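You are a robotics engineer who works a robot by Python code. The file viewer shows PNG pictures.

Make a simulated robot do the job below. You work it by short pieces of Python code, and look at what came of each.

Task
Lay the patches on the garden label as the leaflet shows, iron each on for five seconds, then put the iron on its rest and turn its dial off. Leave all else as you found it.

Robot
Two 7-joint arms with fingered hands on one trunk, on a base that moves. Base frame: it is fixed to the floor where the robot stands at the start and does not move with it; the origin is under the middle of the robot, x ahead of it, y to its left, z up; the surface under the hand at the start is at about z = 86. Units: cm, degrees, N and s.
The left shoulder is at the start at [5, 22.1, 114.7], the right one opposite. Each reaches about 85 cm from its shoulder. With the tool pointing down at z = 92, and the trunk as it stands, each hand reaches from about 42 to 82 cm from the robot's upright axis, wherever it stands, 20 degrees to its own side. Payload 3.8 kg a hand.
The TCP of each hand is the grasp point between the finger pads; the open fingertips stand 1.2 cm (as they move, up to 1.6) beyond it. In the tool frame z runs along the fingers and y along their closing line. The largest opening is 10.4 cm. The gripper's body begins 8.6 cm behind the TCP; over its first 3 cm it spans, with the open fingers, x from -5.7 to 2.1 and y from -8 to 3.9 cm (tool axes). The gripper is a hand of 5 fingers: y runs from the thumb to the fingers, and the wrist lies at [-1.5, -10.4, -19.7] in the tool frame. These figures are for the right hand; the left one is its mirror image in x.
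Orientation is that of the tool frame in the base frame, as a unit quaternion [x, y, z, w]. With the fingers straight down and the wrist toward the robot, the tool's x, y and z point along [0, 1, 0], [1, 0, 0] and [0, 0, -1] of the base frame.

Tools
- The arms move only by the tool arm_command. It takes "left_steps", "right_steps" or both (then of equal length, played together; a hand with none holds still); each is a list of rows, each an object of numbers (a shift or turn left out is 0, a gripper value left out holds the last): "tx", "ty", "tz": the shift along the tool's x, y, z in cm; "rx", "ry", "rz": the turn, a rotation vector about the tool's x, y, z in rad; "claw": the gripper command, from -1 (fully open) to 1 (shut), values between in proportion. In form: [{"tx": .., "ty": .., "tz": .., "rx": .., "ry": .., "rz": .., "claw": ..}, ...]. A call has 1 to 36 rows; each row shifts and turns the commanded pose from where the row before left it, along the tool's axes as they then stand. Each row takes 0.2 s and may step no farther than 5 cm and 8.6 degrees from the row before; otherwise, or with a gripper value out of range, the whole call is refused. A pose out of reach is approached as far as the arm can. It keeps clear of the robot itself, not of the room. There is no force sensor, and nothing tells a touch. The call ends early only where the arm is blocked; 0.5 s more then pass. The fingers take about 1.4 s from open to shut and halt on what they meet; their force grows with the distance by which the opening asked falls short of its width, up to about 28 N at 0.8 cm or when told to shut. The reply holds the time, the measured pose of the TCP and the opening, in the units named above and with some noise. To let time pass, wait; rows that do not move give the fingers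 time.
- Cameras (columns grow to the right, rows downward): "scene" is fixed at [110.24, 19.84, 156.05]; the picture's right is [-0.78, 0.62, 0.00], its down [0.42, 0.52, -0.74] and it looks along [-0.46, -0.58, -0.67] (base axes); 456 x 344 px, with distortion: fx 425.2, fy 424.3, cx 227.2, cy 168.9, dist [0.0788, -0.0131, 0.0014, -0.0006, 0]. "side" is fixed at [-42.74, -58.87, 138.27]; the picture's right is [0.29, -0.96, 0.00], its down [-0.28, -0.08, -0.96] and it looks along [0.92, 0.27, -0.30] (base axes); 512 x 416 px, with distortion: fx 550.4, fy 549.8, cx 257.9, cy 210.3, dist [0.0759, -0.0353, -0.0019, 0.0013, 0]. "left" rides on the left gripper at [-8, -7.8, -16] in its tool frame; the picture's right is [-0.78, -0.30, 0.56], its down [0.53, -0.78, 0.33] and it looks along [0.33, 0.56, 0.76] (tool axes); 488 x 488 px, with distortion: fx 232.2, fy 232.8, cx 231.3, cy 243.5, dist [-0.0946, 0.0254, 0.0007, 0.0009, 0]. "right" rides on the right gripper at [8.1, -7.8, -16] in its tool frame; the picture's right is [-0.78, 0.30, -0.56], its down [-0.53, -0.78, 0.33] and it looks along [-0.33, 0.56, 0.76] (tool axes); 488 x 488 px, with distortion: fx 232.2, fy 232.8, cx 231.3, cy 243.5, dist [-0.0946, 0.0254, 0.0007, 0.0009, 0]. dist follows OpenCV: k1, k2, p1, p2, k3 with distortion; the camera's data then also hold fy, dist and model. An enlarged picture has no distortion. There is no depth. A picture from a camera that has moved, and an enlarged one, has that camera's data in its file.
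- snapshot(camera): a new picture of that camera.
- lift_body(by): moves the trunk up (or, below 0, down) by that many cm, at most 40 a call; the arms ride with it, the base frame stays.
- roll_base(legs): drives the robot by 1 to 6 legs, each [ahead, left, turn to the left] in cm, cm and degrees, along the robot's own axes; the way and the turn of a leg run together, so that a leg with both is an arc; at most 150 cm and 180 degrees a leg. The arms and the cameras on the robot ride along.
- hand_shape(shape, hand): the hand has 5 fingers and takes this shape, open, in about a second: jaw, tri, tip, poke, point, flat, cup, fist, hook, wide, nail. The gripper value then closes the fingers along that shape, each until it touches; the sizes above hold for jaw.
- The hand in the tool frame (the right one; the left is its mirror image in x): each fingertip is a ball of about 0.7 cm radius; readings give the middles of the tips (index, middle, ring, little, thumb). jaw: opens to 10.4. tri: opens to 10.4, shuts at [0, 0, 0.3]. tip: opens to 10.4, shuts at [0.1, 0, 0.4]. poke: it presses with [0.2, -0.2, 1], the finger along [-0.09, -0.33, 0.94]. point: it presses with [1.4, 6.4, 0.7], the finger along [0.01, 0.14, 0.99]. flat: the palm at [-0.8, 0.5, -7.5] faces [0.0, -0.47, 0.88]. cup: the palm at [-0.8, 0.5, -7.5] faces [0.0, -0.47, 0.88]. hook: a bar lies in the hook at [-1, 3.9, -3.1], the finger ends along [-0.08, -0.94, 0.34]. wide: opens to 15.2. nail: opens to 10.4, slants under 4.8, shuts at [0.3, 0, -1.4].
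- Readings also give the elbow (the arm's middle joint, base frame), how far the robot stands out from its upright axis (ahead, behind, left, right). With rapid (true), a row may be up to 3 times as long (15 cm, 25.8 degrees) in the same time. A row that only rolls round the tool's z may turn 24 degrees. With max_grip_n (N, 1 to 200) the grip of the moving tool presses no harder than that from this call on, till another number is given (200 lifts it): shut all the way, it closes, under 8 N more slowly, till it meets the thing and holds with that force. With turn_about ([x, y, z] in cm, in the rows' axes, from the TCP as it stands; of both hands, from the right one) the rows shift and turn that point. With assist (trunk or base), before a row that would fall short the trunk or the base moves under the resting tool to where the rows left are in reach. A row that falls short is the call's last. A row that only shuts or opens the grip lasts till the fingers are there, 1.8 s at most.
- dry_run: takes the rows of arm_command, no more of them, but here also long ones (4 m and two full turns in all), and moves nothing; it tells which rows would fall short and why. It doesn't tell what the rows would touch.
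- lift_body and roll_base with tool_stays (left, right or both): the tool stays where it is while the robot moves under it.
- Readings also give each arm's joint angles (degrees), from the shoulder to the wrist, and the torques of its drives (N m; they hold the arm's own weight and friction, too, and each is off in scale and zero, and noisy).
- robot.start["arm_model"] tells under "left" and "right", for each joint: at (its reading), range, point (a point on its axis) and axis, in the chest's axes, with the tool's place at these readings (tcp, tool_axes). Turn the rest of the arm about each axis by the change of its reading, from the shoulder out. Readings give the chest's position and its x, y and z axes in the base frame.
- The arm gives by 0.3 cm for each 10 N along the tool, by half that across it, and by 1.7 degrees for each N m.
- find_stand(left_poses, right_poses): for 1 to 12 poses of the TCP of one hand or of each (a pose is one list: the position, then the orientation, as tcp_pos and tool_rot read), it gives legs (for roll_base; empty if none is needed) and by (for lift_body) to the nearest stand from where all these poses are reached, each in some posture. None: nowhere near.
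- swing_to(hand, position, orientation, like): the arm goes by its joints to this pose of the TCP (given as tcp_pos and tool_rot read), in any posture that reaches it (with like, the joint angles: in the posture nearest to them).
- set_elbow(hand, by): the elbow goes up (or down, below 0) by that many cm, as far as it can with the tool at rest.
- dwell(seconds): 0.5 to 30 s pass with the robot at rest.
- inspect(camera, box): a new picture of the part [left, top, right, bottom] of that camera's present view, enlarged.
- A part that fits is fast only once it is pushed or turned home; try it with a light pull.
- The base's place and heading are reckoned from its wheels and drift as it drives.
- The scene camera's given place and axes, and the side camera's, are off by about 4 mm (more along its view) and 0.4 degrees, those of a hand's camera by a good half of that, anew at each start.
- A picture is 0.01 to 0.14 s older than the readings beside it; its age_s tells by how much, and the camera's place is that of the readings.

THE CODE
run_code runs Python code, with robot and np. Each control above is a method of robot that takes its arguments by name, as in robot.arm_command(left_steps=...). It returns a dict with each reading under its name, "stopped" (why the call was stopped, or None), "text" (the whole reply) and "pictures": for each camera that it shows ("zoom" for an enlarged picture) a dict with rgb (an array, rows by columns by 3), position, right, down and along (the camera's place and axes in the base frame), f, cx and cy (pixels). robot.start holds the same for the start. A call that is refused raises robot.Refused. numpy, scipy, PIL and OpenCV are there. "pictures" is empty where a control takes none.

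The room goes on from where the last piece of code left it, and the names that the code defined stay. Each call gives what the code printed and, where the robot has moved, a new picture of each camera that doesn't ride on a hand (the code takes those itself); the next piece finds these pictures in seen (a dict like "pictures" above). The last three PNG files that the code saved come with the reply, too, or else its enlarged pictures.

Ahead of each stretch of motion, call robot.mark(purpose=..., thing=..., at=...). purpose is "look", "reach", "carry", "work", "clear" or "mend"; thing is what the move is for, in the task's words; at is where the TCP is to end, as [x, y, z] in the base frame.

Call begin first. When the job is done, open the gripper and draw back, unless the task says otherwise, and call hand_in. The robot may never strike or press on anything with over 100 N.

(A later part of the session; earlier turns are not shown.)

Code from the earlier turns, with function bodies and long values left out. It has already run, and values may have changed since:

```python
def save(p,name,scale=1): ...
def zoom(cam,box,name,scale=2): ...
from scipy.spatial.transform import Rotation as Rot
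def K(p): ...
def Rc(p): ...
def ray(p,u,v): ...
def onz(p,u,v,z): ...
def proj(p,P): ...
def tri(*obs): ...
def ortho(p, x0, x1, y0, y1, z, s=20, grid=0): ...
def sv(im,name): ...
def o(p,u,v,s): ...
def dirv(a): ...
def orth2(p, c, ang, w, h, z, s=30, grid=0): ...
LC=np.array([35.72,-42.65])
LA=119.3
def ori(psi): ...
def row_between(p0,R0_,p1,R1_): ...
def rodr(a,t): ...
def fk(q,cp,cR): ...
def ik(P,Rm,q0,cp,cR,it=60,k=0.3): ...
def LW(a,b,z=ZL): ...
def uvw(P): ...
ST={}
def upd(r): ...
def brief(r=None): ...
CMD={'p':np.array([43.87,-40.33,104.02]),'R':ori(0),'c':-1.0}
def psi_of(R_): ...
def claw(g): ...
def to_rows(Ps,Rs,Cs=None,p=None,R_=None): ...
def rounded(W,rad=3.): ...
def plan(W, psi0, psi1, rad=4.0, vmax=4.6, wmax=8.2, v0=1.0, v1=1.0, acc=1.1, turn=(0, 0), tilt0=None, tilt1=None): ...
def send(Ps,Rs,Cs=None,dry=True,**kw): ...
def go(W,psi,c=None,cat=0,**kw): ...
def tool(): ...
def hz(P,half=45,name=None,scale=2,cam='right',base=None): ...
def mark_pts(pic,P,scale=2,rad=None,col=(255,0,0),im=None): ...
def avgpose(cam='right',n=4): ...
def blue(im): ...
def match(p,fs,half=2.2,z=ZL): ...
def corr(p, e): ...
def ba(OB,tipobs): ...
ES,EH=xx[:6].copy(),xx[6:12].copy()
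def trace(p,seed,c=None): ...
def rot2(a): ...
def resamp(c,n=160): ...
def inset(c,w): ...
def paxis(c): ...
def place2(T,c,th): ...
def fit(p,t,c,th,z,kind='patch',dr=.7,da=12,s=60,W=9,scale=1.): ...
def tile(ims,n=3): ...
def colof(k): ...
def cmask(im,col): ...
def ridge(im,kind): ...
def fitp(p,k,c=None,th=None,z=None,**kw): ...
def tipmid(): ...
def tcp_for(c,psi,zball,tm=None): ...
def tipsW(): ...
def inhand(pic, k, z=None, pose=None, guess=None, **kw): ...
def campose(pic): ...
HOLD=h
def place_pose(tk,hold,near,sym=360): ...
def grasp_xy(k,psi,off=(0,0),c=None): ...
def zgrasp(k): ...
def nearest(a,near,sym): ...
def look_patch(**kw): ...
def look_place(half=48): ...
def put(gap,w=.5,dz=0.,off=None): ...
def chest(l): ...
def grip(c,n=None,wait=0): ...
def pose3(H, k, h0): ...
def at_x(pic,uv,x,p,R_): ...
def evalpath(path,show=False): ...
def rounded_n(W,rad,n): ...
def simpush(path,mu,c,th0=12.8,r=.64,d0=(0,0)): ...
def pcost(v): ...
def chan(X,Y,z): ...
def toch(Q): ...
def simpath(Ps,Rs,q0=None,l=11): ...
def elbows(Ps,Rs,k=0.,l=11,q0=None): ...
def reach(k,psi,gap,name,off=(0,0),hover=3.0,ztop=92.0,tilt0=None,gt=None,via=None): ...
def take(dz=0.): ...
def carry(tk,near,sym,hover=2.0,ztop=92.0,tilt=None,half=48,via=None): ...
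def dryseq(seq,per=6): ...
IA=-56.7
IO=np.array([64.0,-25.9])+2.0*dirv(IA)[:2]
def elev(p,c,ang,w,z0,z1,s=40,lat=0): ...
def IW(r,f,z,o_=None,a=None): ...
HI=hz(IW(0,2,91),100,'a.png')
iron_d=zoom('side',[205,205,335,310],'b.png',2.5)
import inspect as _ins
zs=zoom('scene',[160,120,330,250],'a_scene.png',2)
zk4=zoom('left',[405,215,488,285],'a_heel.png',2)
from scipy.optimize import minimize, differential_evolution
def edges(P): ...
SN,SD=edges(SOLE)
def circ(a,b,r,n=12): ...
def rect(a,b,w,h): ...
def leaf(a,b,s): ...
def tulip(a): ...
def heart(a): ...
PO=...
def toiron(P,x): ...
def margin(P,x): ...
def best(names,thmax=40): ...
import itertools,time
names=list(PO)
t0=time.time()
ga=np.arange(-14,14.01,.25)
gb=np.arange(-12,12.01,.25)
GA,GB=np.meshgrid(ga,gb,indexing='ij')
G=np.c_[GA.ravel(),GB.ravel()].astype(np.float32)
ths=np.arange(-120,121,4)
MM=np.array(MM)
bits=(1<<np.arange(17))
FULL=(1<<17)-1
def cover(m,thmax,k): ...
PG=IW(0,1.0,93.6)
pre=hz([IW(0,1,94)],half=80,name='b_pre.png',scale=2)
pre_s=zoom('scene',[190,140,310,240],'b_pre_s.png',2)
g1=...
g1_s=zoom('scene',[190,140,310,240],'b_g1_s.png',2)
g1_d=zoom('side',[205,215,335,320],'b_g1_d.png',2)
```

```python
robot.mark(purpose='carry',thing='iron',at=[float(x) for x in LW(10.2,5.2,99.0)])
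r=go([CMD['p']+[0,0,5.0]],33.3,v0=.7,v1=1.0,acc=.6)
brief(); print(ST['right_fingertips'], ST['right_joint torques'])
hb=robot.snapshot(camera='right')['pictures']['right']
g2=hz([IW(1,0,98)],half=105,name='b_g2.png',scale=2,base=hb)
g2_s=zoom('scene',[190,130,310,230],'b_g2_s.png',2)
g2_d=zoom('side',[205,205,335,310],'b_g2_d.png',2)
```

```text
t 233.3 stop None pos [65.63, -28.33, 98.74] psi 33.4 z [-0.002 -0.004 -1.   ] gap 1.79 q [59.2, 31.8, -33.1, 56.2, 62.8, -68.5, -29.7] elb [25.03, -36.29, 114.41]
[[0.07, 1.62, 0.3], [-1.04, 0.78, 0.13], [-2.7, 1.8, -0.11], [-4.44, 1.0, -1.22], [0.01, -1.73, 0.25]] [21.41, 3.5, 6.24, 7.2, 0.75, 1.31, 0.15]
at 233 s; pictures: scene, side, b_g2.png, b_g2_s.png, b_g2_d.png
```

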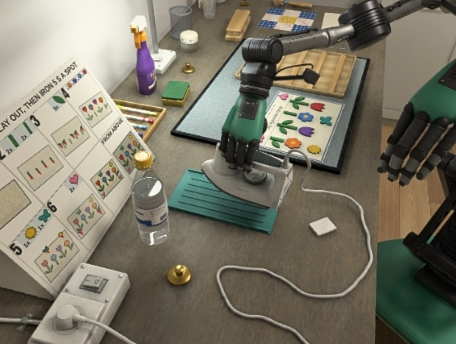

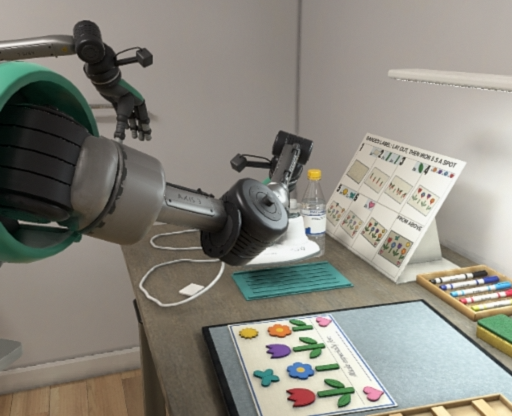

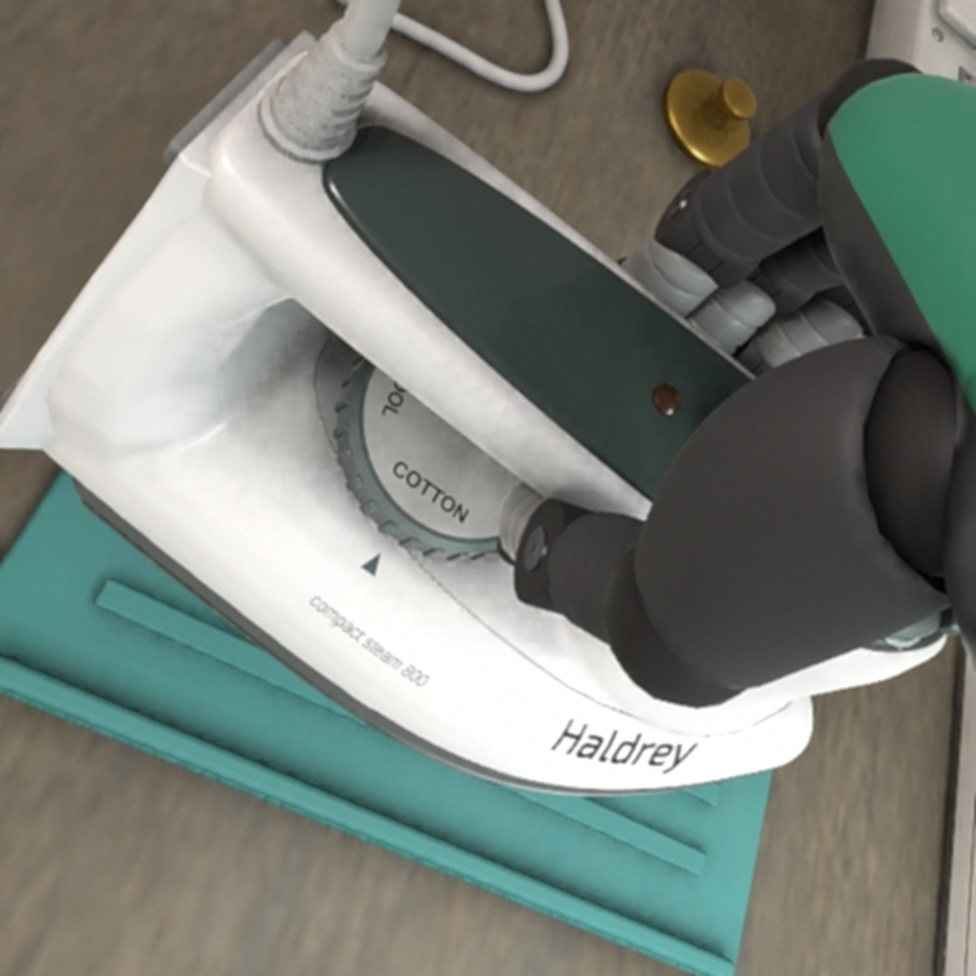

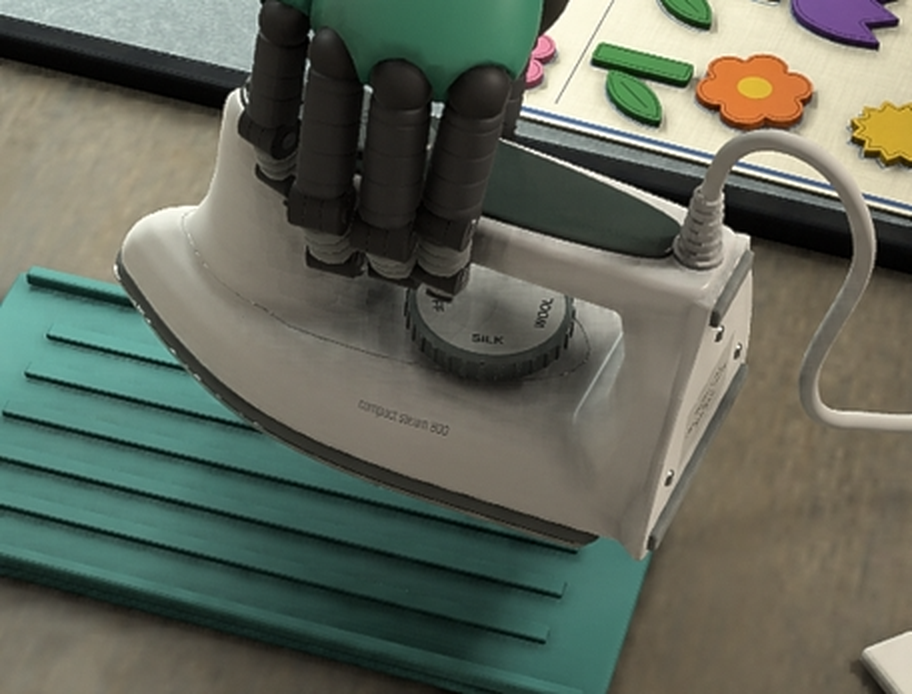

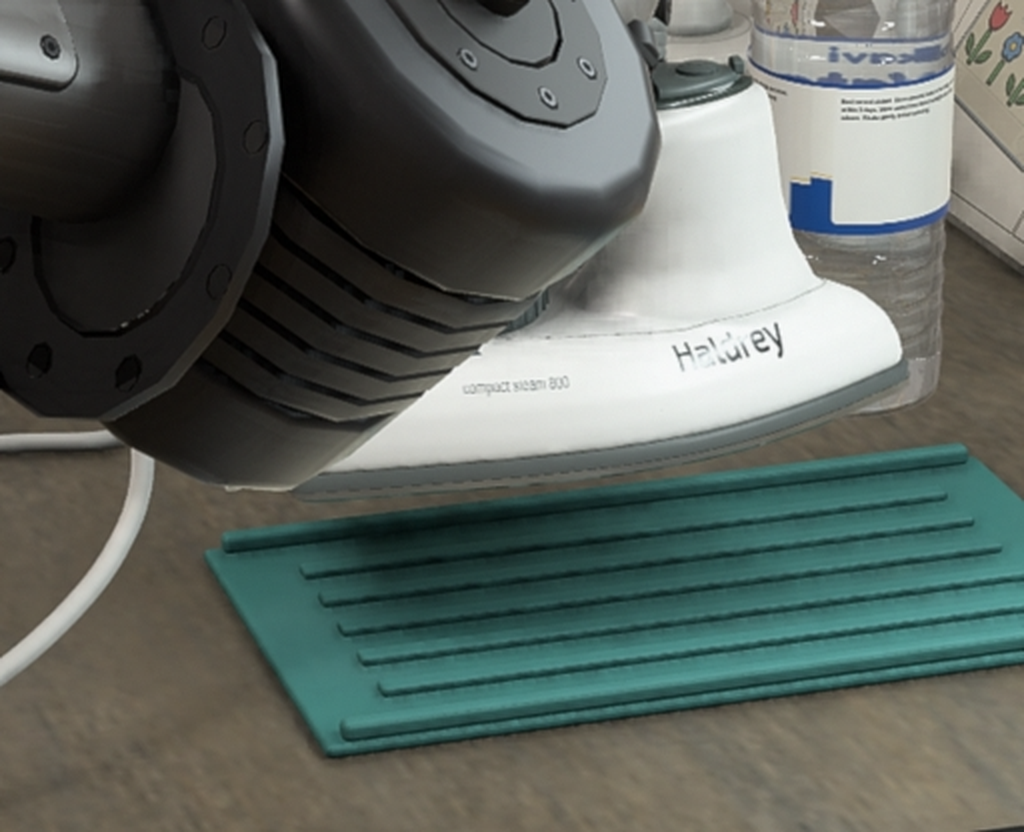

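```python
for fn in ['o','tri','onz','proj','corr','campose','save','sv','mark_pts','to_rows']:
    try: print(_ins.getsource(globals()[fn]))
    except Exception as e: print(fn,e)
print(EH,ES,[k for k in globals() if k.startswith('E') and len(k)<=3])
save(HI,'b_HI.png',2); save(iron_d,'b_iron_d.png',2)
```

```text
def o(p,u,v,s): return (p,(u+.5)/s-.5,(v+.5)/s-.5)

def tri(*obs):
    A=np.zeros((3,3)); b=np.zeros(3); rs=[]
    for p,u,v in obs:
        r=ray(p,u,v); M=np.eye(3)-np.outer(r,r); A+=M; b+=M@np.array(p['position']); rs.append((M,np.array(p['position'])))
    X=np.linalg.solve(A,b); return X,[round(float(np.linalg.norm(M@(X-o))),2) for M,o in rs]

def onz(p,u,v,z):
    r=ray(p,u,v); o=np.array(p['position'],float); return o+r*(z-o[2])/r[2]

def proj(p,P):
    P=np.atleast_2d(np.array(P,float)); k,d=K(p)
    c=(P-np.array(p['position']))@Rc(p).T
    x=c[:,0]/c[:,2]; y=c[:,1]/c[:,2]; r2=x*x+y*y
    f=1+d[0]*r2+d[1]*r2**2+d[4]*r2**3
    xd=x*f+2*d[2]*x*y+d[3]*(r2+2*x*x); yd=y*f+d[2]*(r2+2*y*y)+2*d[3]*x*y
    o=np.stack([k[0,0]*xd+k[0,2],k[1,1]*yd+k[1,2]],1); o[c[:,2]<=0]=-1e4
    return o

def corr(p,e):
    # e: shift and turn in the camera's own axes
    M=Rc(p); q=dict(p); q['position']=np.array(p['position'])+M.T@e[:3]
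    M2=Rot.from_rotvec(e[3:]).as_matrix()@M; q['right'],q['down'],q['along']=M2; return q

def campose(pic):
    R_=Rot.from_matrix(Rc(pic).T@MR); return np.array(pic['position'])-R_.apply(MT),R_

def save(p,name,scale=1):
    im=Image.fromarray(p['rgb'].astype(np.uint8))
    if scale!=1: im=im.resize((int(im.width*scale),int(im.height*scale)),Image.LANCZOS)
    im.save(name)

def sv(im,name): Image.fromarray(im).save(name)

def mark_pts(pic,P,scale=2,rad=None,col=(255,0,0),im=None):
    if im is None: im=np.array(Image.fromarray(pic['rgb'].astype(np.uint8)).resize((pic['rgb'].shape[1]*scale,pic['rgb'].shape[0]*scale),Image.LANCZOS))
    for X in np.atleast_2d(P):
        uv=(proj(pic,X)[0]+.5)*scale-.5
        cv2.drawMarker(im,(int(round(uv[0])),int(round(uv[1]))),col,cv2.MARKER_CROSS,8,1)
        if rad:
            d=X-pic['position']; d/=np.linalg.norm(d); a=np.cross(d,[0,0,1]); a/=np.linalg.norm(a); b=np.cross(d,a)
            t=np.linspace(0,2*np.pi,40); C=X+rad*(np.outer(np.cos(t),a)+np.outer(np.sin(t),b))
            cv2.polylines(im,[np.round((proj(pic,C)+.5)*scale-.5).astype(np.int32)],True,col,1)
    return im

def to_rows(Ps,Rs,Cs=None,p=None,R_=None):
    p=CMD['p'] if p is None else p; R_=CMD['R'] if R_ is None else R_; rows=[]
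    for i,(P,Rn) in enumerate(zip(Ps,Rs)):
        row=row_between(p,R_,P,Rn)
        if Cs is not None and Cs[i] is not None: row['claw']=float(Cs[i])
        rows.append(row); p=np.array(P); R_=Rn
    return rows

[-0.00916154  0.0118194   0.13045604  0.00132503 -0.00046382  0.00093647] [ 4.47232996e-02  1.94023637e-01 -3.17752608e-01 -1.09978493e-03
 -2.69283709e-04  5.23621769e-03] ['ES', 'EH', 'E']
at 233 s; pictures: b_HI.png, b_iron_d.png
```

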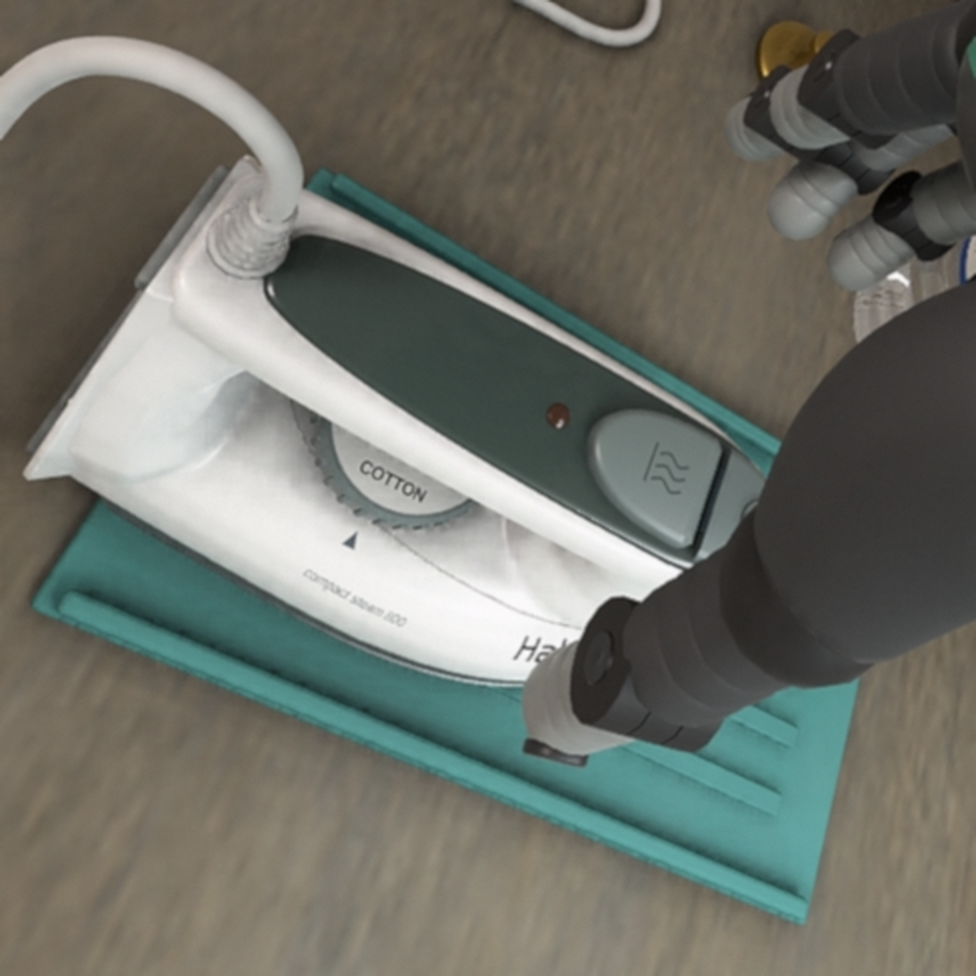

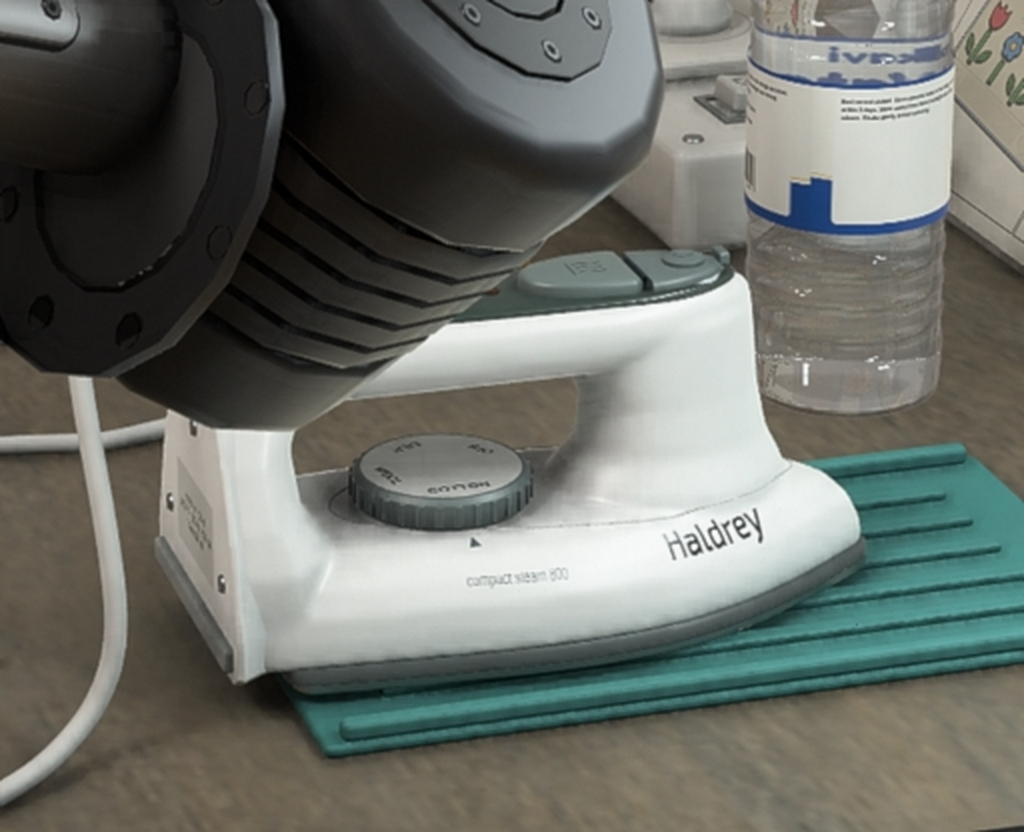

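```python
from scipy.optimize import least_squares
cH=lambda p:corr(p,EH); cS=lambda p:corr(p,ES)
rest={'HI':(cH(HI),dict(arrow=(354,532),c=(304,571),z0=(406,624),H=(514,658),lamp=(558,415),hcR=(24,477),C=(360,466),N=(424,497))),
 'pre':(cH(pre),dict(arrow=(203,645),c=(117,712),z0=(280,799),lamp=(578,437),C=(212,534),N=(315,588))),
 'side':(iron_d,dict(arrow=(473,536),c=(467,582),z0=(569,574),H=(671,562),y=(761,508),hcR=(235,685),sL=(171,502),sR=(222,583),sT=(195,428),btn=(684,258),tab=(721,248),C=(428,490),N=(490,483))),
 'scene':(cS(pre_s),dict(cl=(386,469),zl=(477,486),sL=(695,504),sT=(724,350),sR=(737,375),SILK=(502,393),WOOL=(551,360),hcL=(679,585),nose=(121,366))),
 'zs':(cS(zs),dict(lamp=(487,283),btn=(350,243),tab=(326,234))),
 'left':(zk4,dict(sL=(148,437),sR=(665,589),arrow=(903,127),hcL=(28,445)))}
def WI(P):
    d=np.array(P,float)-np.r_[IO,0]; return np.array([d@dirv(IA-90),d@dirv(IA),d[2]])
LM={}
for n in sorted({k for p,d in rest.values() for k in d}):
    ob=[o(p,*d[n],2) for p,d in rest.values() if n in d]
    if len(ob)>=2:
        X,e=tri(*ob); LM[n]=X; print(n,WI(X).round(2),e)
```

```text
C [ 1.66 -1.28 91.16] [0.1, 0.13, 0.23]
H [ 3.7   5.21 89.04] [0.15, 0.15]
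N [ 1.6   0.51 91.1 ] [0.13, 0.14, 0.26]
arrow [ 2.73 -0.4  90.01] [0.13, 0.06, 0.35, 0.21]
btn [2.000e-02 6.750e+00 9.647e+01] [0.21, 0.21]
c [ 3.96 -0.88 89.34] [0.12, 0.13, 0.25]
hcL [-4.54 -7.65 87.64] [0.01, 0.01]
hcR [ 4.38 -7.33 87.42] [0.07, 0.07]
lamp [-9.000e-02  9.100e-01  9.598e+01] [0.03, 0.03, 0.05]
sL [-3.01 -7.48 89.64] [0.28, 0.12, 0.18]
sR [ 2.77 -7.49 89.65] [0.31, 0.16, 0.18]
sT [ 0.23 -7.34 93.17] [0.1, 0.1]
tab [6.000e-02 7.800e+00 9.665e+01] [0.24, 0.24]
z0 [ 4.03  2.04 89.2 ] [0.11, 0.13, 0.24]
at 233 s; pictures: none, as the robot has not moved
```

```python
def onplane(ob,n,d):
    p,u,v=ob; r_=ray(p,u,v); o_=np.array(p['position'],float); return o_+r_*(d-n@o_)/(n@r_)
RN=dirv(IA-90); r0=RN@np.r_[IO,0]
sp,sd=rest['scene']
for n in('cl','zl'): LM[n]=onplane(o(sp,*sd[n],2),RN,r0-4.0)
for n in('SILK','WOOL'): LM[n]=onz(*o(sp,*sd[n],2),91.1)
LM['nose']=onplane(o(sp,*sd['nose'],2),RN,r0-0.3)
for n in('cl','zl','SILK','WOOL','nose'): print(n,WI(LM[n]).round(2))
def onray(ob,X):
    p,u,v=ob; r_=ray(p,u,v); o_=np.array(p['position'],float); return o_+r_*((X-o_)@r_)
LC_={'hand':{},'side':{},'scene':{}}
for n,X in LM.items():
    hs=[onray(o(rest[k][0],*rest[k][1][n],2),X) for k in('HI','pre') if n in rest[k][1]]
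    if hs: LC_['hand'][n]=np.mean(hs,0)
    if n in rest['side'][1]: LC_['side'][n]=onray(o(iron_d,*rest['side'][1][n],2),X)
    for k in('scene','zs'):
        if n in rest[k][1]: LC_['scene'][n]=onray(o(rest[k][0],*rest[k][1][n],2),X)
S0=IW(0,1.0,86.5)   # sole point under the grip, at rest
RI0=Rot.from_matrix(np.c_[dirv(IA-90),dirv(IA),[0,0,1]])
def ironfit(obs,verbose=True):
    # obs: list of (kind,pic,{name:(u,v)}), scale 2
    def res(x):
        R_=Rot.from_rotvec(x[3:]); out=[]
        for kind,p,d in obs:
            for n,uv in d.items():
                if n not in LC_[kind]: continue
                X=R_.apply(LC_[kind][n]-S0)+x[:3]
                r_=ray(*o(p,*uv,2)); q=X-np.array(p['position']); out.append(q-r_*(q@r_))
        return np.concatenate(out)
    s=least_squares(res,np.r_[np.array(ST['right_tcp_pos'])-[0,0,7],0,0,0],loss='soft_l1',f_scale=.08)
    R_=Rot.from_rotvec(s.x[3:])*RI0; M=R_.as_matrix()
    if verbose: print('sole pt',s.x[:3].round(2),'heading %.1f pitch(nose up) %.1f roll(right up) %.1f'%(np.degrees(np.arctan2(M[1,1],M[0,1])),np.degrees(np.arcsin(M[2,1])),np.degrees(np.arcsin(M[2,0]))),'res',np.linalg.norm(res(s.x).reshape(-1,3),axis=1).round(2))
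    return s.x[:3],R_
ob2=[('hand',cH(g2),dict(arrow=(376,553),c=(311,599),z0=(428,683),H=(552,750),lamp=(665,399),C=(393,470),N=(466,516))),
 ('side',g2_d,dict(c=(463,390),z0=(569,382),H=(680,373),btn=(697,68),tab=(735,58))),
 ('scene',cS(g2_s),dict(cl=(359,403),zl=(449,432),sL=(670,477),sT=(719,334),sR=(738,351),SILK=(487,339),WOOL=(543,312),hcL=(644,558),nose=(117,270)))]
pI,RI=ironfit(ob2); ironfit(ob2[1:]); ironfit(ob2[:1])
ob1=[('hand',cH(g1),dict(arrow=(196,636),c=(106,703),z0=(270,801),H=(435,871),lamp=(581,424),C=(210,523),N=(312,578))),
 ('side',g1_d,dict(arrow=(467,451),c=(459,497),z0=(562,490),H=(668,481),btn=(682,178),tab=(722,169))),
 ('scene',cS(g1_s),dict(cl=(380,465),zl=(470,487),sL=(686,512),sT=(722,370),sR=(737,384),SILK=(498,393),WOOL=(549,362),hcL=(664,594),nose=(126,349)))]
_=ironfit(ob1)
print(S0,CMD['p'],campose(g2)[0],campose(hb)[0])
```

```text
cl [-4.    1.86 88.98]
zl [-4.   -1.05 89.22]
SILK [-1.72 -1.12 91.1 ]
WOOL [ 0.15 -2.18 91.1 ]
nose [-0.3  12.13 86.67]
sole pt [ 65.86 -28.94  91.92] heading -64.7 pitch(nose up) 3.1 roll(right up) 1.3 res [0.18 0.14 0.12 0.1  0.15 0.14 0.15 0.12 0.14 0.13 0.07 0.05 0.05 0.03
 0.08 0.29 0.14 0.06 0.1  0.08 0.15]
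sole pt [ 65.93 -28.94  91.96] heading -64.3 pitch(nose up) 2.8 roll(right up) 1.7 res [0.   0.04 0.03 0.02 0.03 0.04 0.02 0.03 0.34 0.05 0.04 0.03 0.05 0.05]
sole pt [ 65.73 -28.8   91.95] heading -64.3 pitch(nose up) 3.1 roll(right up) 1.4 res [0.04 0.   0.02 0.02 0.   0.06 0.03]
sole pt [ 65.61 -28.46  86.59] heading -59.9 pitch(nose up) 0.5 roll(right up) 1.1 res [0.03 0.05 0.02 0.05 0.04 0.04 0.07 0.04 0.04 0.04 0.04 0.06 0.05 0.02
 0.03 0.09 0.24 0.06 0.06 0.05 0.08 0.06]
[ 65.64706845 -28.40742208  86.5       ] [ 65.64706845 -28.40742208  98.6       ] [ 65.54054888 -28.16670156  98.76445079] [ 65.54054888 -28.16670156  98.76445079]
at 233 s; pictures: none, as the robot has not moved
```

```python
def sethold(pI,RI):
    HOLD['p']=CMD['R'].inv().apply(pI-CMD['p']); HOLD['R']=CMD['R'].inv()*RI
HOLD={}; pI=np.array([65.85,-28.9,91.95]); sethold(pI,RI); print(HOLD['p'].round(2))
def tcp_for(org,heading,z):
    Ri=Rot.from_matrix(np.c_[dirv(heading-90),dirv(heading),[0,0,1]]); S=np.r_[org[:2],z]+dirv(heading)*1.0
    Rt=Ri*HOLD['R'].inv(); return S-Rt.apply(HOLD['p']),Rt
def split(Rt):
    s=least_squares(lambda x:((ori(x[0])*Rot.from_rotvec([x[1],x[2],0])).inv()*Rt).as_rotvec(),[33,0,0]); return s.x[0],np.r_[s.x[1:],0]
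SP=[((9.9,6.0,0),['sun','ora']),((10.9,-5.7,0),['S2','f5','h2']),((3.24,.55,0),['pur','L2','f3','f4']),((-3.2,4.3,0),['but','blue','S1']),((-9.3,.4,-8),['red','L1','f1','f2','h1'])]
for x,g in SP:
    print(x,{n:round(margin(PO[n],x),1) for n in g},'centres also under:',[n for n in PO if n not in g and margin(PO[n].mean(0)[None],x)>0])
def spot(k,z):
    a,b,th=SP[k][0]; return tcp_for(LW(a,b),LA-180+th,z)
CMD['t']=np.zeros(3)
def planto(W,Rt,**kw):
    psi,t=split(Rt); Ps,Rs=plan([CMD['p']]+list(W),CMD['psi'],psi,tilt0=CMD['t'],tilt1=t,**kw); return Ps,Rs,psi,t
def goR(W,Rt,extra=0,**kw):
    Ps,Rs,psi,t=planto(W,Rt,**kw); Ps+= [Ps[-1]]*extra; Rs+=[Rs[-1]]*extra
    r=send(Ps,Rs); CMD['psi']=psi; CMD['t']=t; return r
seqP=[];seqR=[]
for k in range(5):
    for z in(91,87.2,91):
        p,Rt=spot(k,z); seqP.append(p); seqR.append(Rt)
    print(k,p.round(2),split(Rt)[0].round(1),np.degrees(split(Rt)[1]).round(1))
print(robot.dry_run(right_steps=to_rows(seqP,seqR))['text'])
```

```text
[-0.52 -0.1   6.65]
(9.9, 6.0, 0) {'sun': np.float64(2.7), 'ora': np.float64(1.8)} centres also under: ['S2', 'f5']
(10.9, -5.7, 0) {'S2': np.float64(1.4), 'f5': np.float64(1.8), 'h2': np.float64(2.9)} centres also under: []
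(3.24, 0.55, 0) {'pur': np.float64(1.3), 'L2': np.float64(3.4), 'f3': np.float64(1.3), 'f4': np.float64(1.3)} centres also under: []
(-3.2, 4.3, 0) {'but': np.float64(1.5), 'blue': np.float64(2.3), 'S1': np.float64(1.6)} centres also under: []
(-9.3, 0.4, -8) {'red': np.float64(1.2), 'L1': np.float64(3.0), 'f1': np.float64(1.4), 'f2': np.float64(1.2), 'h1': np.float64(1.0)} centres also under: []
0 [ 41.71 -33.35  97.67] 37.3 [-1.7  2.8  0. ]
1 [ 48.31 -43.07  97.67] 37.3 [-1.7  2.8  0. ]
2 [ 38.57 -41.36  97.67] 37.3 [-1.7  2.8  0. ]
3 [ 31.12 -41.24  97.67] 37.3 [-1.7  2.8  0. ]
4 [ 27.6  -47.66  97.67] 29.3 [-1.7  2.8  0. ]
every row is in reach
right fingertips at the last pose, as now bent (base frame): [[29.0, -46.8, 97.5], [28.9, -48.2, 97.5], [30.5, -49.1, 97.8], [30.7, -51.2, 98.8], [26.2, -48.5, 97.5]]
at 233 s; pictures: scene, side
```

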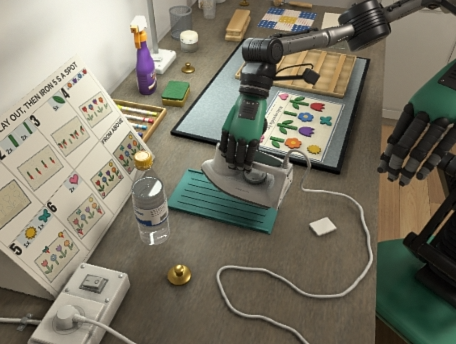

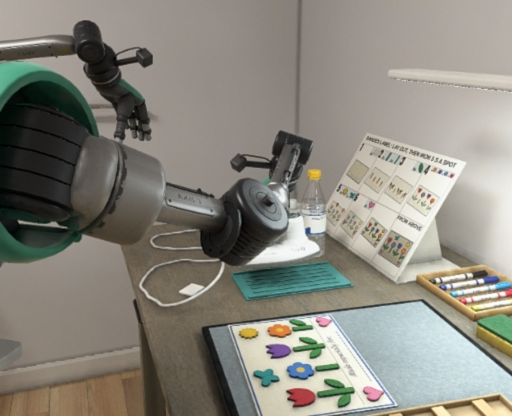

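```python
def opt(g,th,x0):
    P=np.vstack([PO[n] for n in g]); s=minimize(lambda x:-margin(P,[x[0],x[1],th]),x0,method='Nelder-Mead'); return (round(s.x[0],2),round(s.x[1],2),th)
SP=[((10.75,4.55,-4.5),['sun','ora','S2','f5']),((10.8,-9.7,-4.5),['h2'])]
for g,th,x0 in((['pur','L2','f3','f4'],-4.5,[3.3,.5]),(['but','blue','S1'],-4.5,[-3,4.3]),(['red','L1','f1','f2','h1'],-10,[-9.2,.4])): SP.append((opt(g,th,x0),g))
for x,g in SP:
    print(x,{n:float(round(margin(PO[n],x),1)) for n in g},'centres also under:',[n for n in PO if n not in g and margin(PO[n].mean(0)[None],x)>-.2])
p,Rt=spot(0,90.4)
robot.mark(purpose='carry',thing='iron',at=[float(x) for x in p])
r=goR([p+[0,0,1.4]+dirv(30)*3,p],Rt,vmax=3.0,acc=.45,v0=.6,v1=.5)
brief(); print(ST['right_fingertips'], ST['right_joint torques'])
def ironpics(tag):
    c=CMD['p']+CMD['R'].apply(HOLD['p'])
    a=hz([CMD['p']+CMD['R'].apply([1,-1,0.5])],half=115,name=tag+'h.png',scale=2)
    b=hz([c+dirv(IA)*1.5+[0,0,3]],half=55,name=tag+'s.png',scale=2,cam='scene')
    d=hz([c+dirv(IA)*1.5+[0,0,2]],half=85,name=tag+'d.png',scale=2,cam='side')
    return a,b,d
q1=ironpics('c1')
```

```text
(10.75, 4.55, -4.5) {'sun': 1.9, 'ora': 1.4, 'S2': 1.1, 'f5': 0.9} centres also under: []
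(10.8, -9.7, -4.5) {'h2': 2.4} centres also under: []
(np.float64(3.43), np.float64(0.48), -4.5) {'pur': 1.3, 'L2': 3.2, 'f3': 1.3, 'f4': 1.3} centres also under: []
(np.float64(-2.93), np.float64(4.18), -4.5) {'but': 1.3, 'blue': 2.3, 'S1': 1.3} centres also under: []
(np.float64(-9.3), np.float64(0.41), -10) {'red': 1.2, 'L1': 2.8, 'f1': 1.5, 'f2': 1.2, 'h1': 1.2} centres also under: []
t 236.4 stop None pos [43.16, -34.07, 97.25] psi 32.9 z [-0.003  0.056 -0.998] gap 1.74 q [-11.0, 76.6, 4.7, 111.6, 88.1, -50.1, -17.5] elb [3.51, -50.63, 119.33]
[[0.64, 1.51, 0.33], [-1.04, 0.78, 0.13], [-2.69, 1.87, -0.08], [-4.3, 1.14, -1.25], [-0.04, -1.74, 0.14]] [10.35, 10.66, 10.16, 2.89, 0.55, 1.29, 0.15]
at 236 s; pictures: scene, side, c1h.png, c1s.png, c1d.png
```

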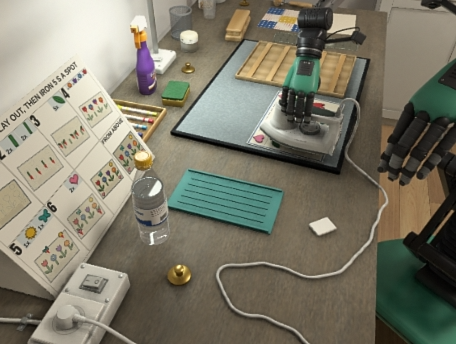

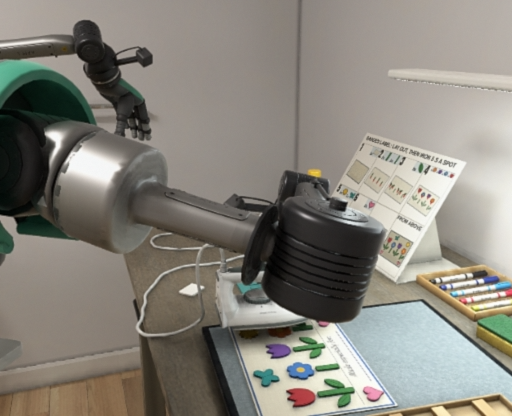

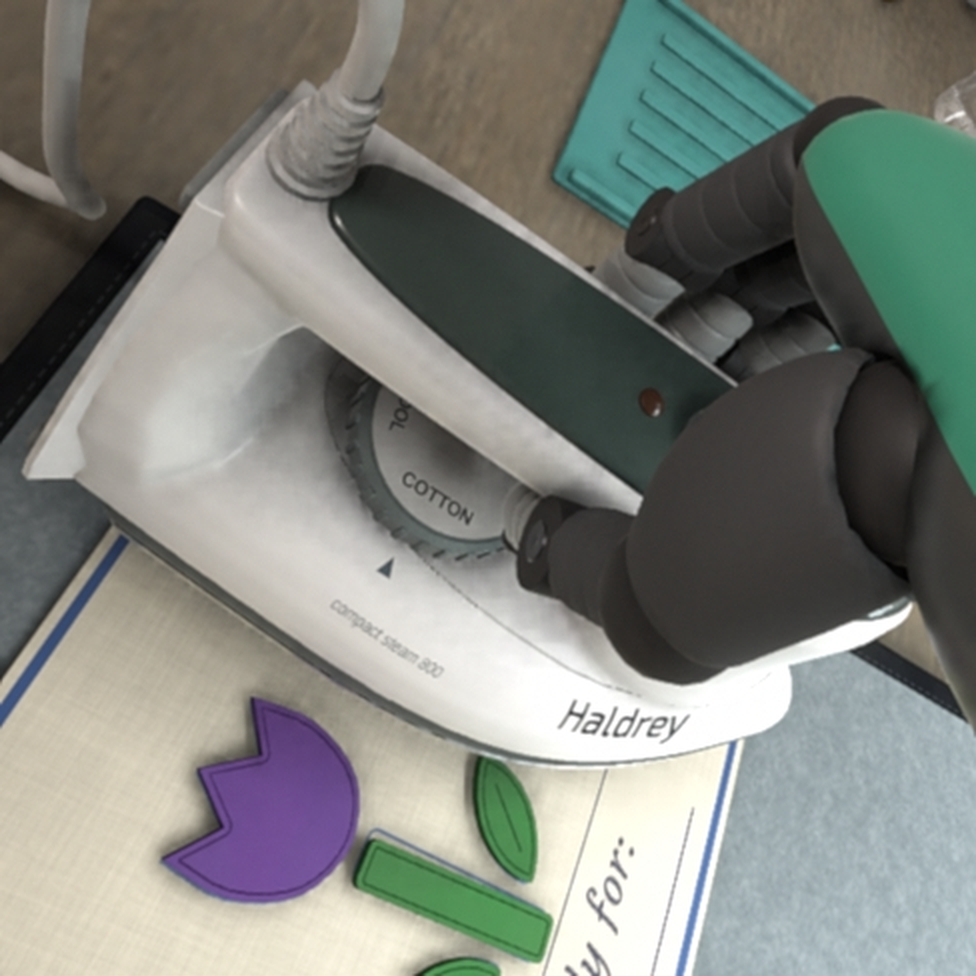

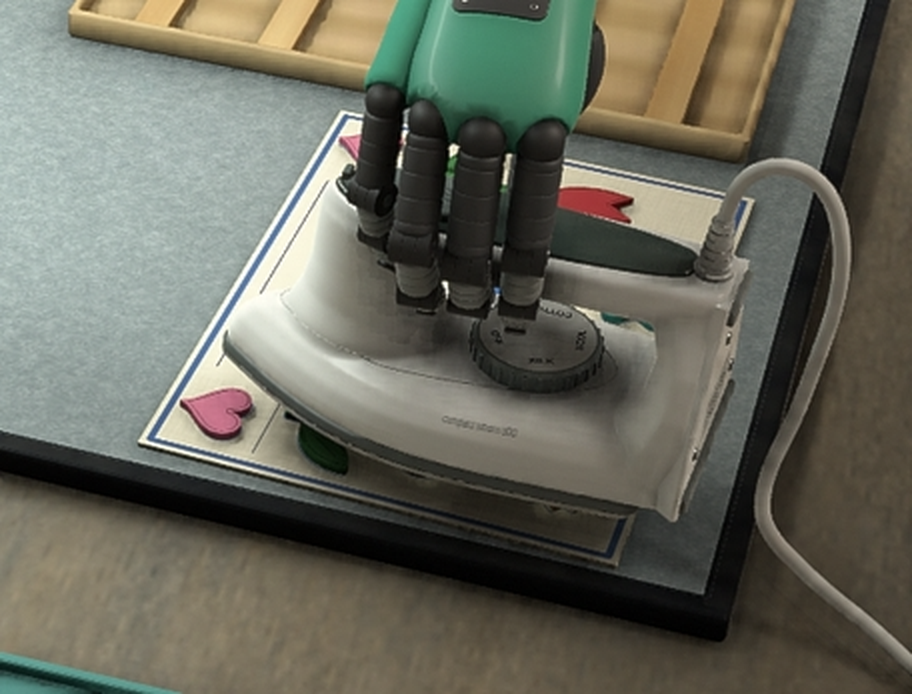

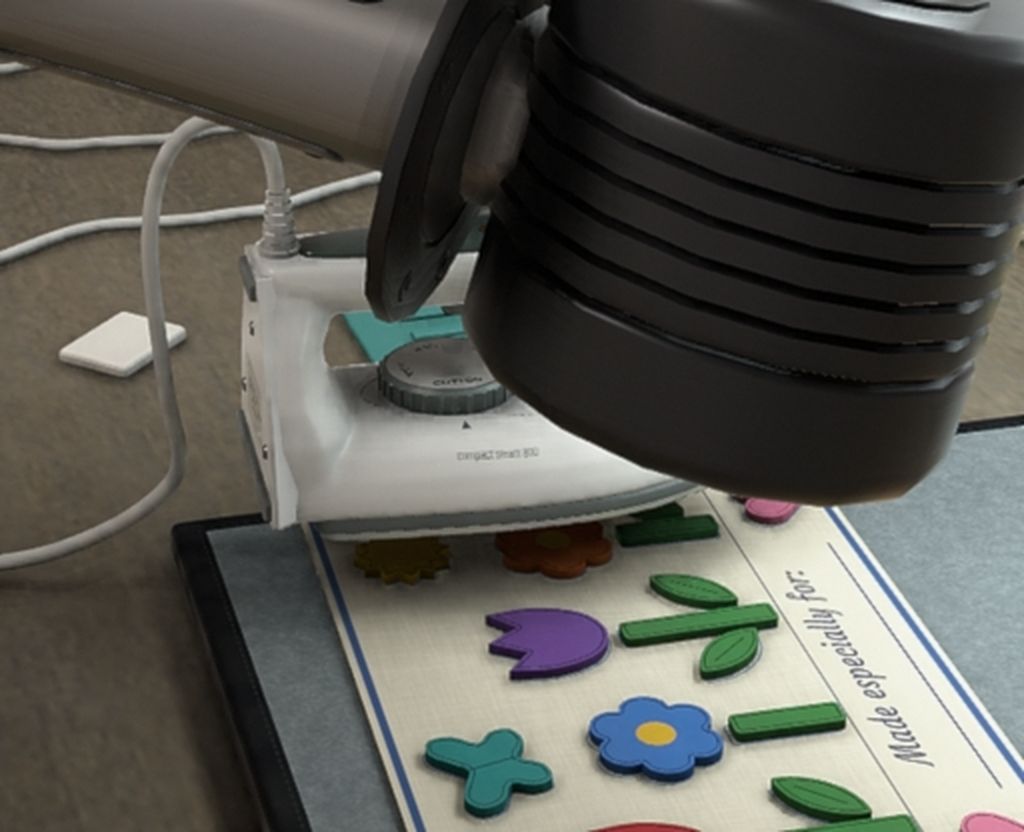

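```python
ob3=[('hand',cH(q1[0]),dict(arrow=(392,556),c=(331,603),z0=(442,674),H=(558,730),lamp=(651,402),C=(402,479),N=(472,519),hcR=(24,475))),
 ('side',q1[2],dict(arrow=(466,420),c=(457,456),z0=(539,453),hcR=(278,529),sL=(245,383),sR=(265,452),sT=(252,328),C=(432,383),N=(483,379))),
 ('scene',cS(q1[1]),dict(cl=(442,419),zl=(518,433),sL=(697,453),sR=(733,366),SILK=(541,360),WOOL=(580,339),hcL=(674,521),nose=(224,345)))]
pI,RI=ironfit(ob3); ironfit(ob3[1:]); pIh,RIh=ironfit(ob3[:1])
def WL(P):
    d=np.array(P,float)[:2]-np.array(LC); return np.array([d@dirv(LA-90)[:2],d@dirv(LA)[:2]])
print('want',(CMD['p']+CMD['R'].apply(HOLD['p'])).round(2),LA-180-4.5,'label coords',WL(pI).round(2),WL(CMD['p']+CMD['R'].apply(HOLD['p'])).round(2))
print(CMD['p'],campose(q1[0])[0],np.degrees((CMD['R'].inv()*campose(q1[0])[1]).as_rotvec()).round(2))
```

```text
sole pt [ 43.04 -34.5   90.41] heading -62.9 pitch(nose up) -0.0 roll(right up) 2.0 res [0.11 0.11 0.09 0.06 0.14 0.13 0.1  0.12 0.07 0.07 0.07 0.3  0.03 0.04
 0.04 0.02 0.06 0.04 0.04 0.07 0.06 0.05 0.11 0.14 0.08]
sole pt [ 43.14 -34.5   90.44] heading -62.5 pitch(nose up) 0.1 roll(right up) 1.7 res [0.01 0.02 0.02 0.23 0.04 0.06 0.05 0.04 0.03 0.02 0.06 0.07 0.02 0.02
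 0.07 0.13 0.03]
sole pt [ 42.96 -34.43  90.43] heading -62.6 pitch(nose up) 0.3 roll(right up) 2.1 res [0.04 0.03 0.02 0.02 0.   0.05 0.03 0.  ]
want [ 43.29 -34.33  90.4 ] -65.2 label coords [10.38  3.52] [10.67  3.55]
[ 43.09991946 -34.22069596  97.06778789] [ 43.13365096 -34.06729027  97.20580723] [ 0.15  0.05 -0.14]
at 236 s; pictures: none, as the robot has not moved
```

```python
sethold(np.array([43.06,-34.48,90.42]),RI)
SP[0]=((10.45,4.55,-2.0),SP[0][1]); print({n:float(round(margin(PO[n],SP[0][0]),1)) for n in SP[0][1]},margin(PO['h2'].mean(0)[None],SP[0][0]))
tq0=np.array(ST['right_joint torques'])
p,Rt=spot(0,87.25); ph,_=spot(0,88.6)
robot.mark(purpose='work',thing='iron on the patches (sun, orange flower, stem, leaf)',at=[float(x) for x in p])
psi,t=split(Rt); Rm=CMD['R']*Rot.from_rotvec((CMD['R'].inv()*Rt).as_rotvec()*.5)
Ps=[(CMD['p']+ph)/2,ph,spot(0,88.0)[0],spot(0,87.6)[0],p]; Rs=[Rm,Rt,Rt,Rt,Rt]
tA=ST['clock']
r=send(Ps,Rs); CMD['psi']=psi; CMD['t']=t
brief(); print(tA,p.round(2),ST['right_fingertips'], ST['right_joint torques'],tq0)
q2=ironpics('c2')
print(robot.snapshot(camera='right')['clock'])
```

```text
{'sun': 2.0, 'ora': 1.6, 'S2': 1.0, 'f5': 0.9} -0.16155893903999363
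t 237.7 stop None pos [42.94, -34.28, 94.52] psi 33.0 z [ 0.034  0.07  -0.997] gap 1.72 q [-14.0, 72.8, 4.8, 110.5, 86.1, -46.3, -21.1] elb [2.61, -50.1, 117.28]
236.4 [ 42.9 -34.3  93.9] [[0.74, 1.48, 0.44], [-1.16, 0.75, 0.32], [-2.69, 1.87, -0.08], [-4.25, 1.05, -1.22], [-0.04, -1.74, 0.14]] [5.57, 8.93, 5.93, 2.42, 0.16, 0.49, 0.01] [10.35 10.66 10.16  2.89  0.55  1.29  0.15]
Traceback (most recent call last):
  File "code103", line 13, in <module>
    print(robot.snapshot(camera='right')['clock'])
          ~~~~~~~~~~~~~~~~~~~~~~~~~~~~~~^^^^^^^^^
KeyError: 'clock'
at 238 s; pictures: scene, side, c2h.png, c2s.png, c2d.png
```

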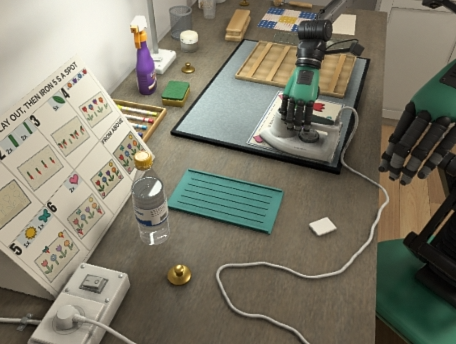

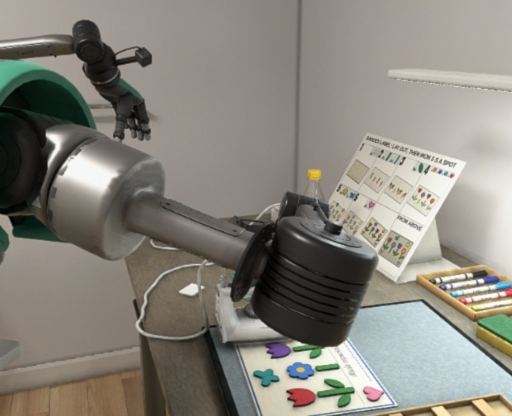

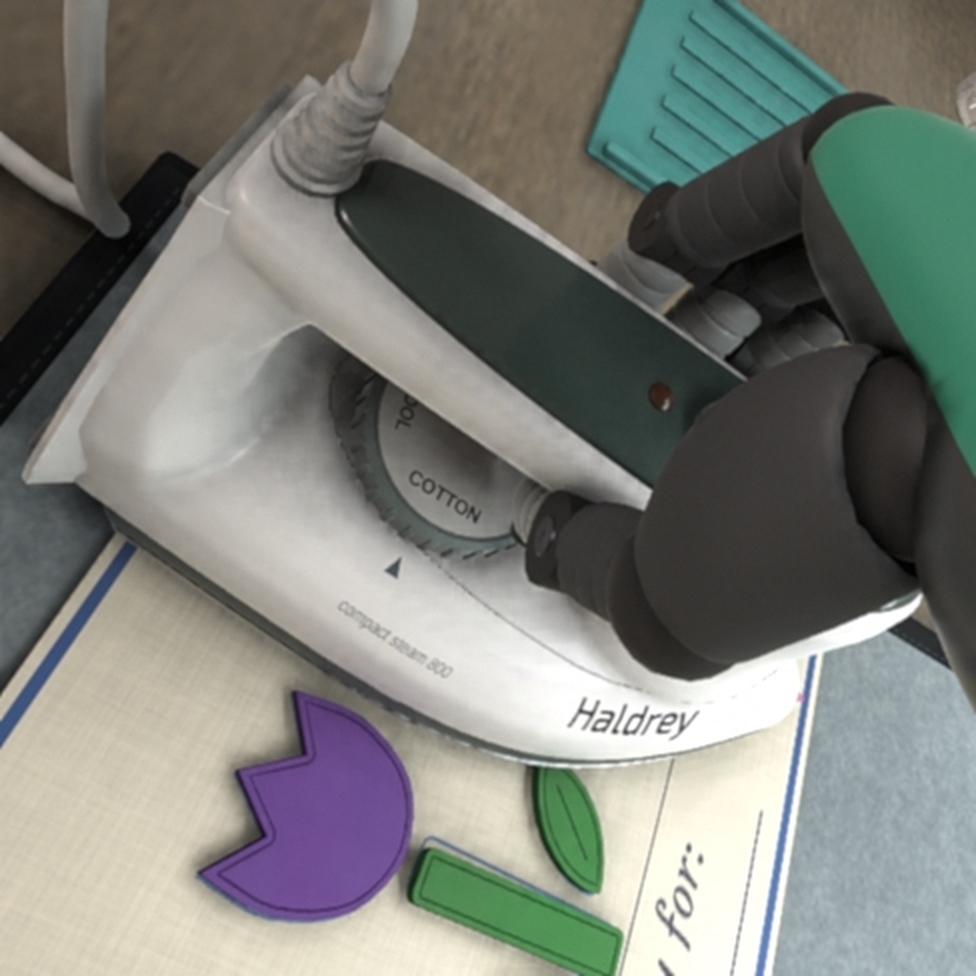

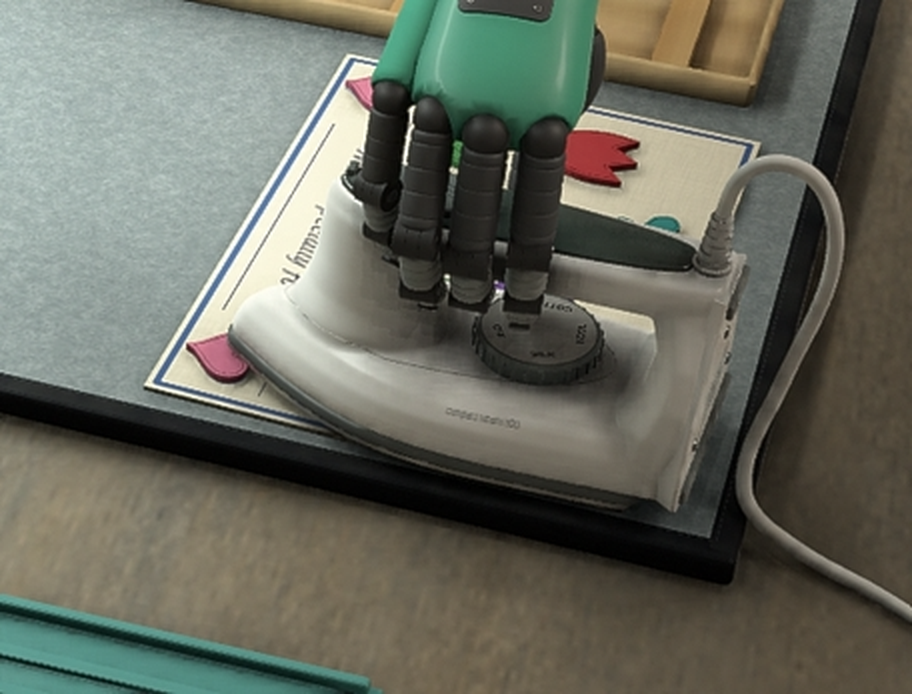

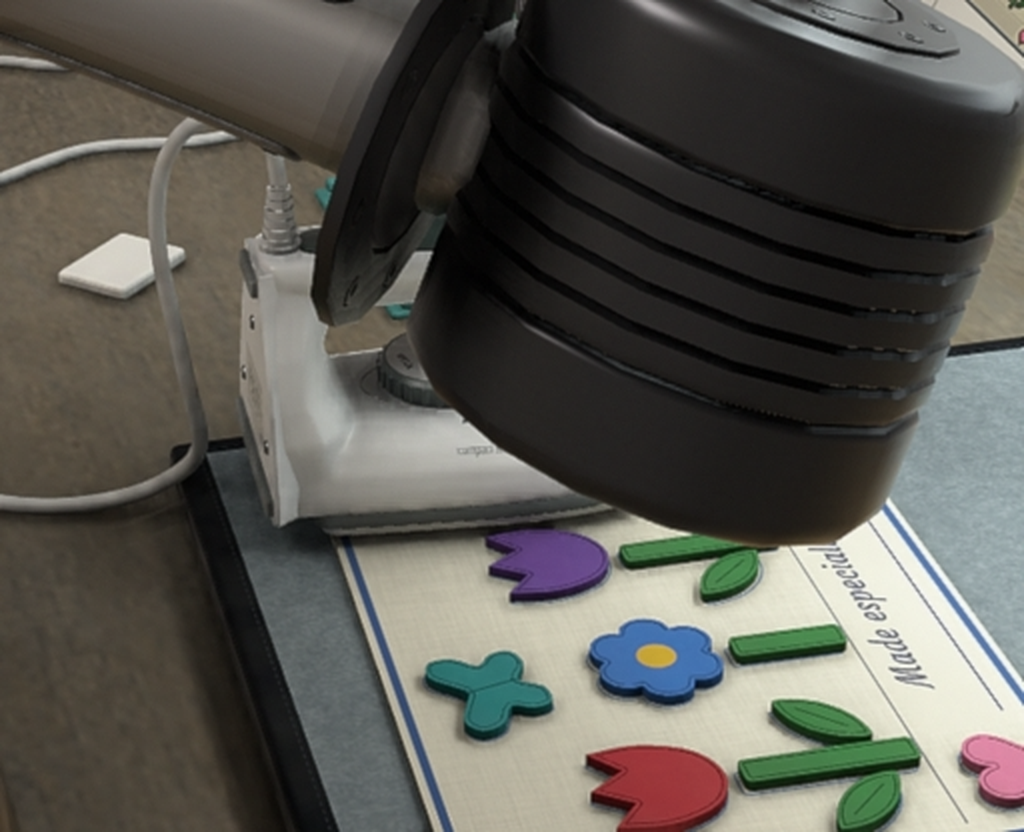

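```python
ob4=[('hand',cH(q2[0]),dict(arrow=(400,556),c=(339,605),z0=(452,675),H=(568,727),lamp=(660,395),C=(409,477),N=(480,517),hcR=(24,480))),
 ('side',q2[2],dict(c=(457,451),hcR=(279,527),sL=(243,373),sR=(266,447),sT=(252,322))),
 ('scene',cS(q2[1]),dict(cl=(446,410),zl=(520,425),sL=(696,443),sR=(728,361),SILK=(543,353),WOOL=(582,333),hcL=(675,511),nose=(229,339)))]
pI4,RI4=ironfit(ob4); ironfit(ob4[1:]); ironfit(ob4[:1]); print(WL(pI4))
s_=robot.snapshot(camera='right'); print(s_.keys(), s_['text'][:300])
```

```text
sole pt [ 42.93 -34.47  87.78] heading -62.2 pitch(nose up) 0.1 roll(right up) 0.0 res [0.1  0.09 0.07 0.08 0.18 0.11 0.11 0.11 0.1  0.3  0.08 0.03 0.07 0.03
 0.01 0.12 0.13 0.06 0.08 0.11 0.06]
sole pt [ 43.02 -34.5   87.85] heading -61.7 pitch(nose up) 0.4 roll(right up) 0.1 res [0.02 0.19 0.1  0.05 0.07 0.01 0.03 0.1  0.08 0.03 0.03 0.11 0.07]
sole pt [ 42.84 -34.41  87.7 ] heading -61.8 pitch(nose up) 0.3 roll(right up) 1.0 res [0.04 0.04 0.01 0.01 0.01 0.04 0.02 0.01]
[10.28625196  3.60681531]
dict_keys(['stopped', 'text', 'taken', 'pictures']) taken
at 238 s; pictures: none, as the robot has not moved
```

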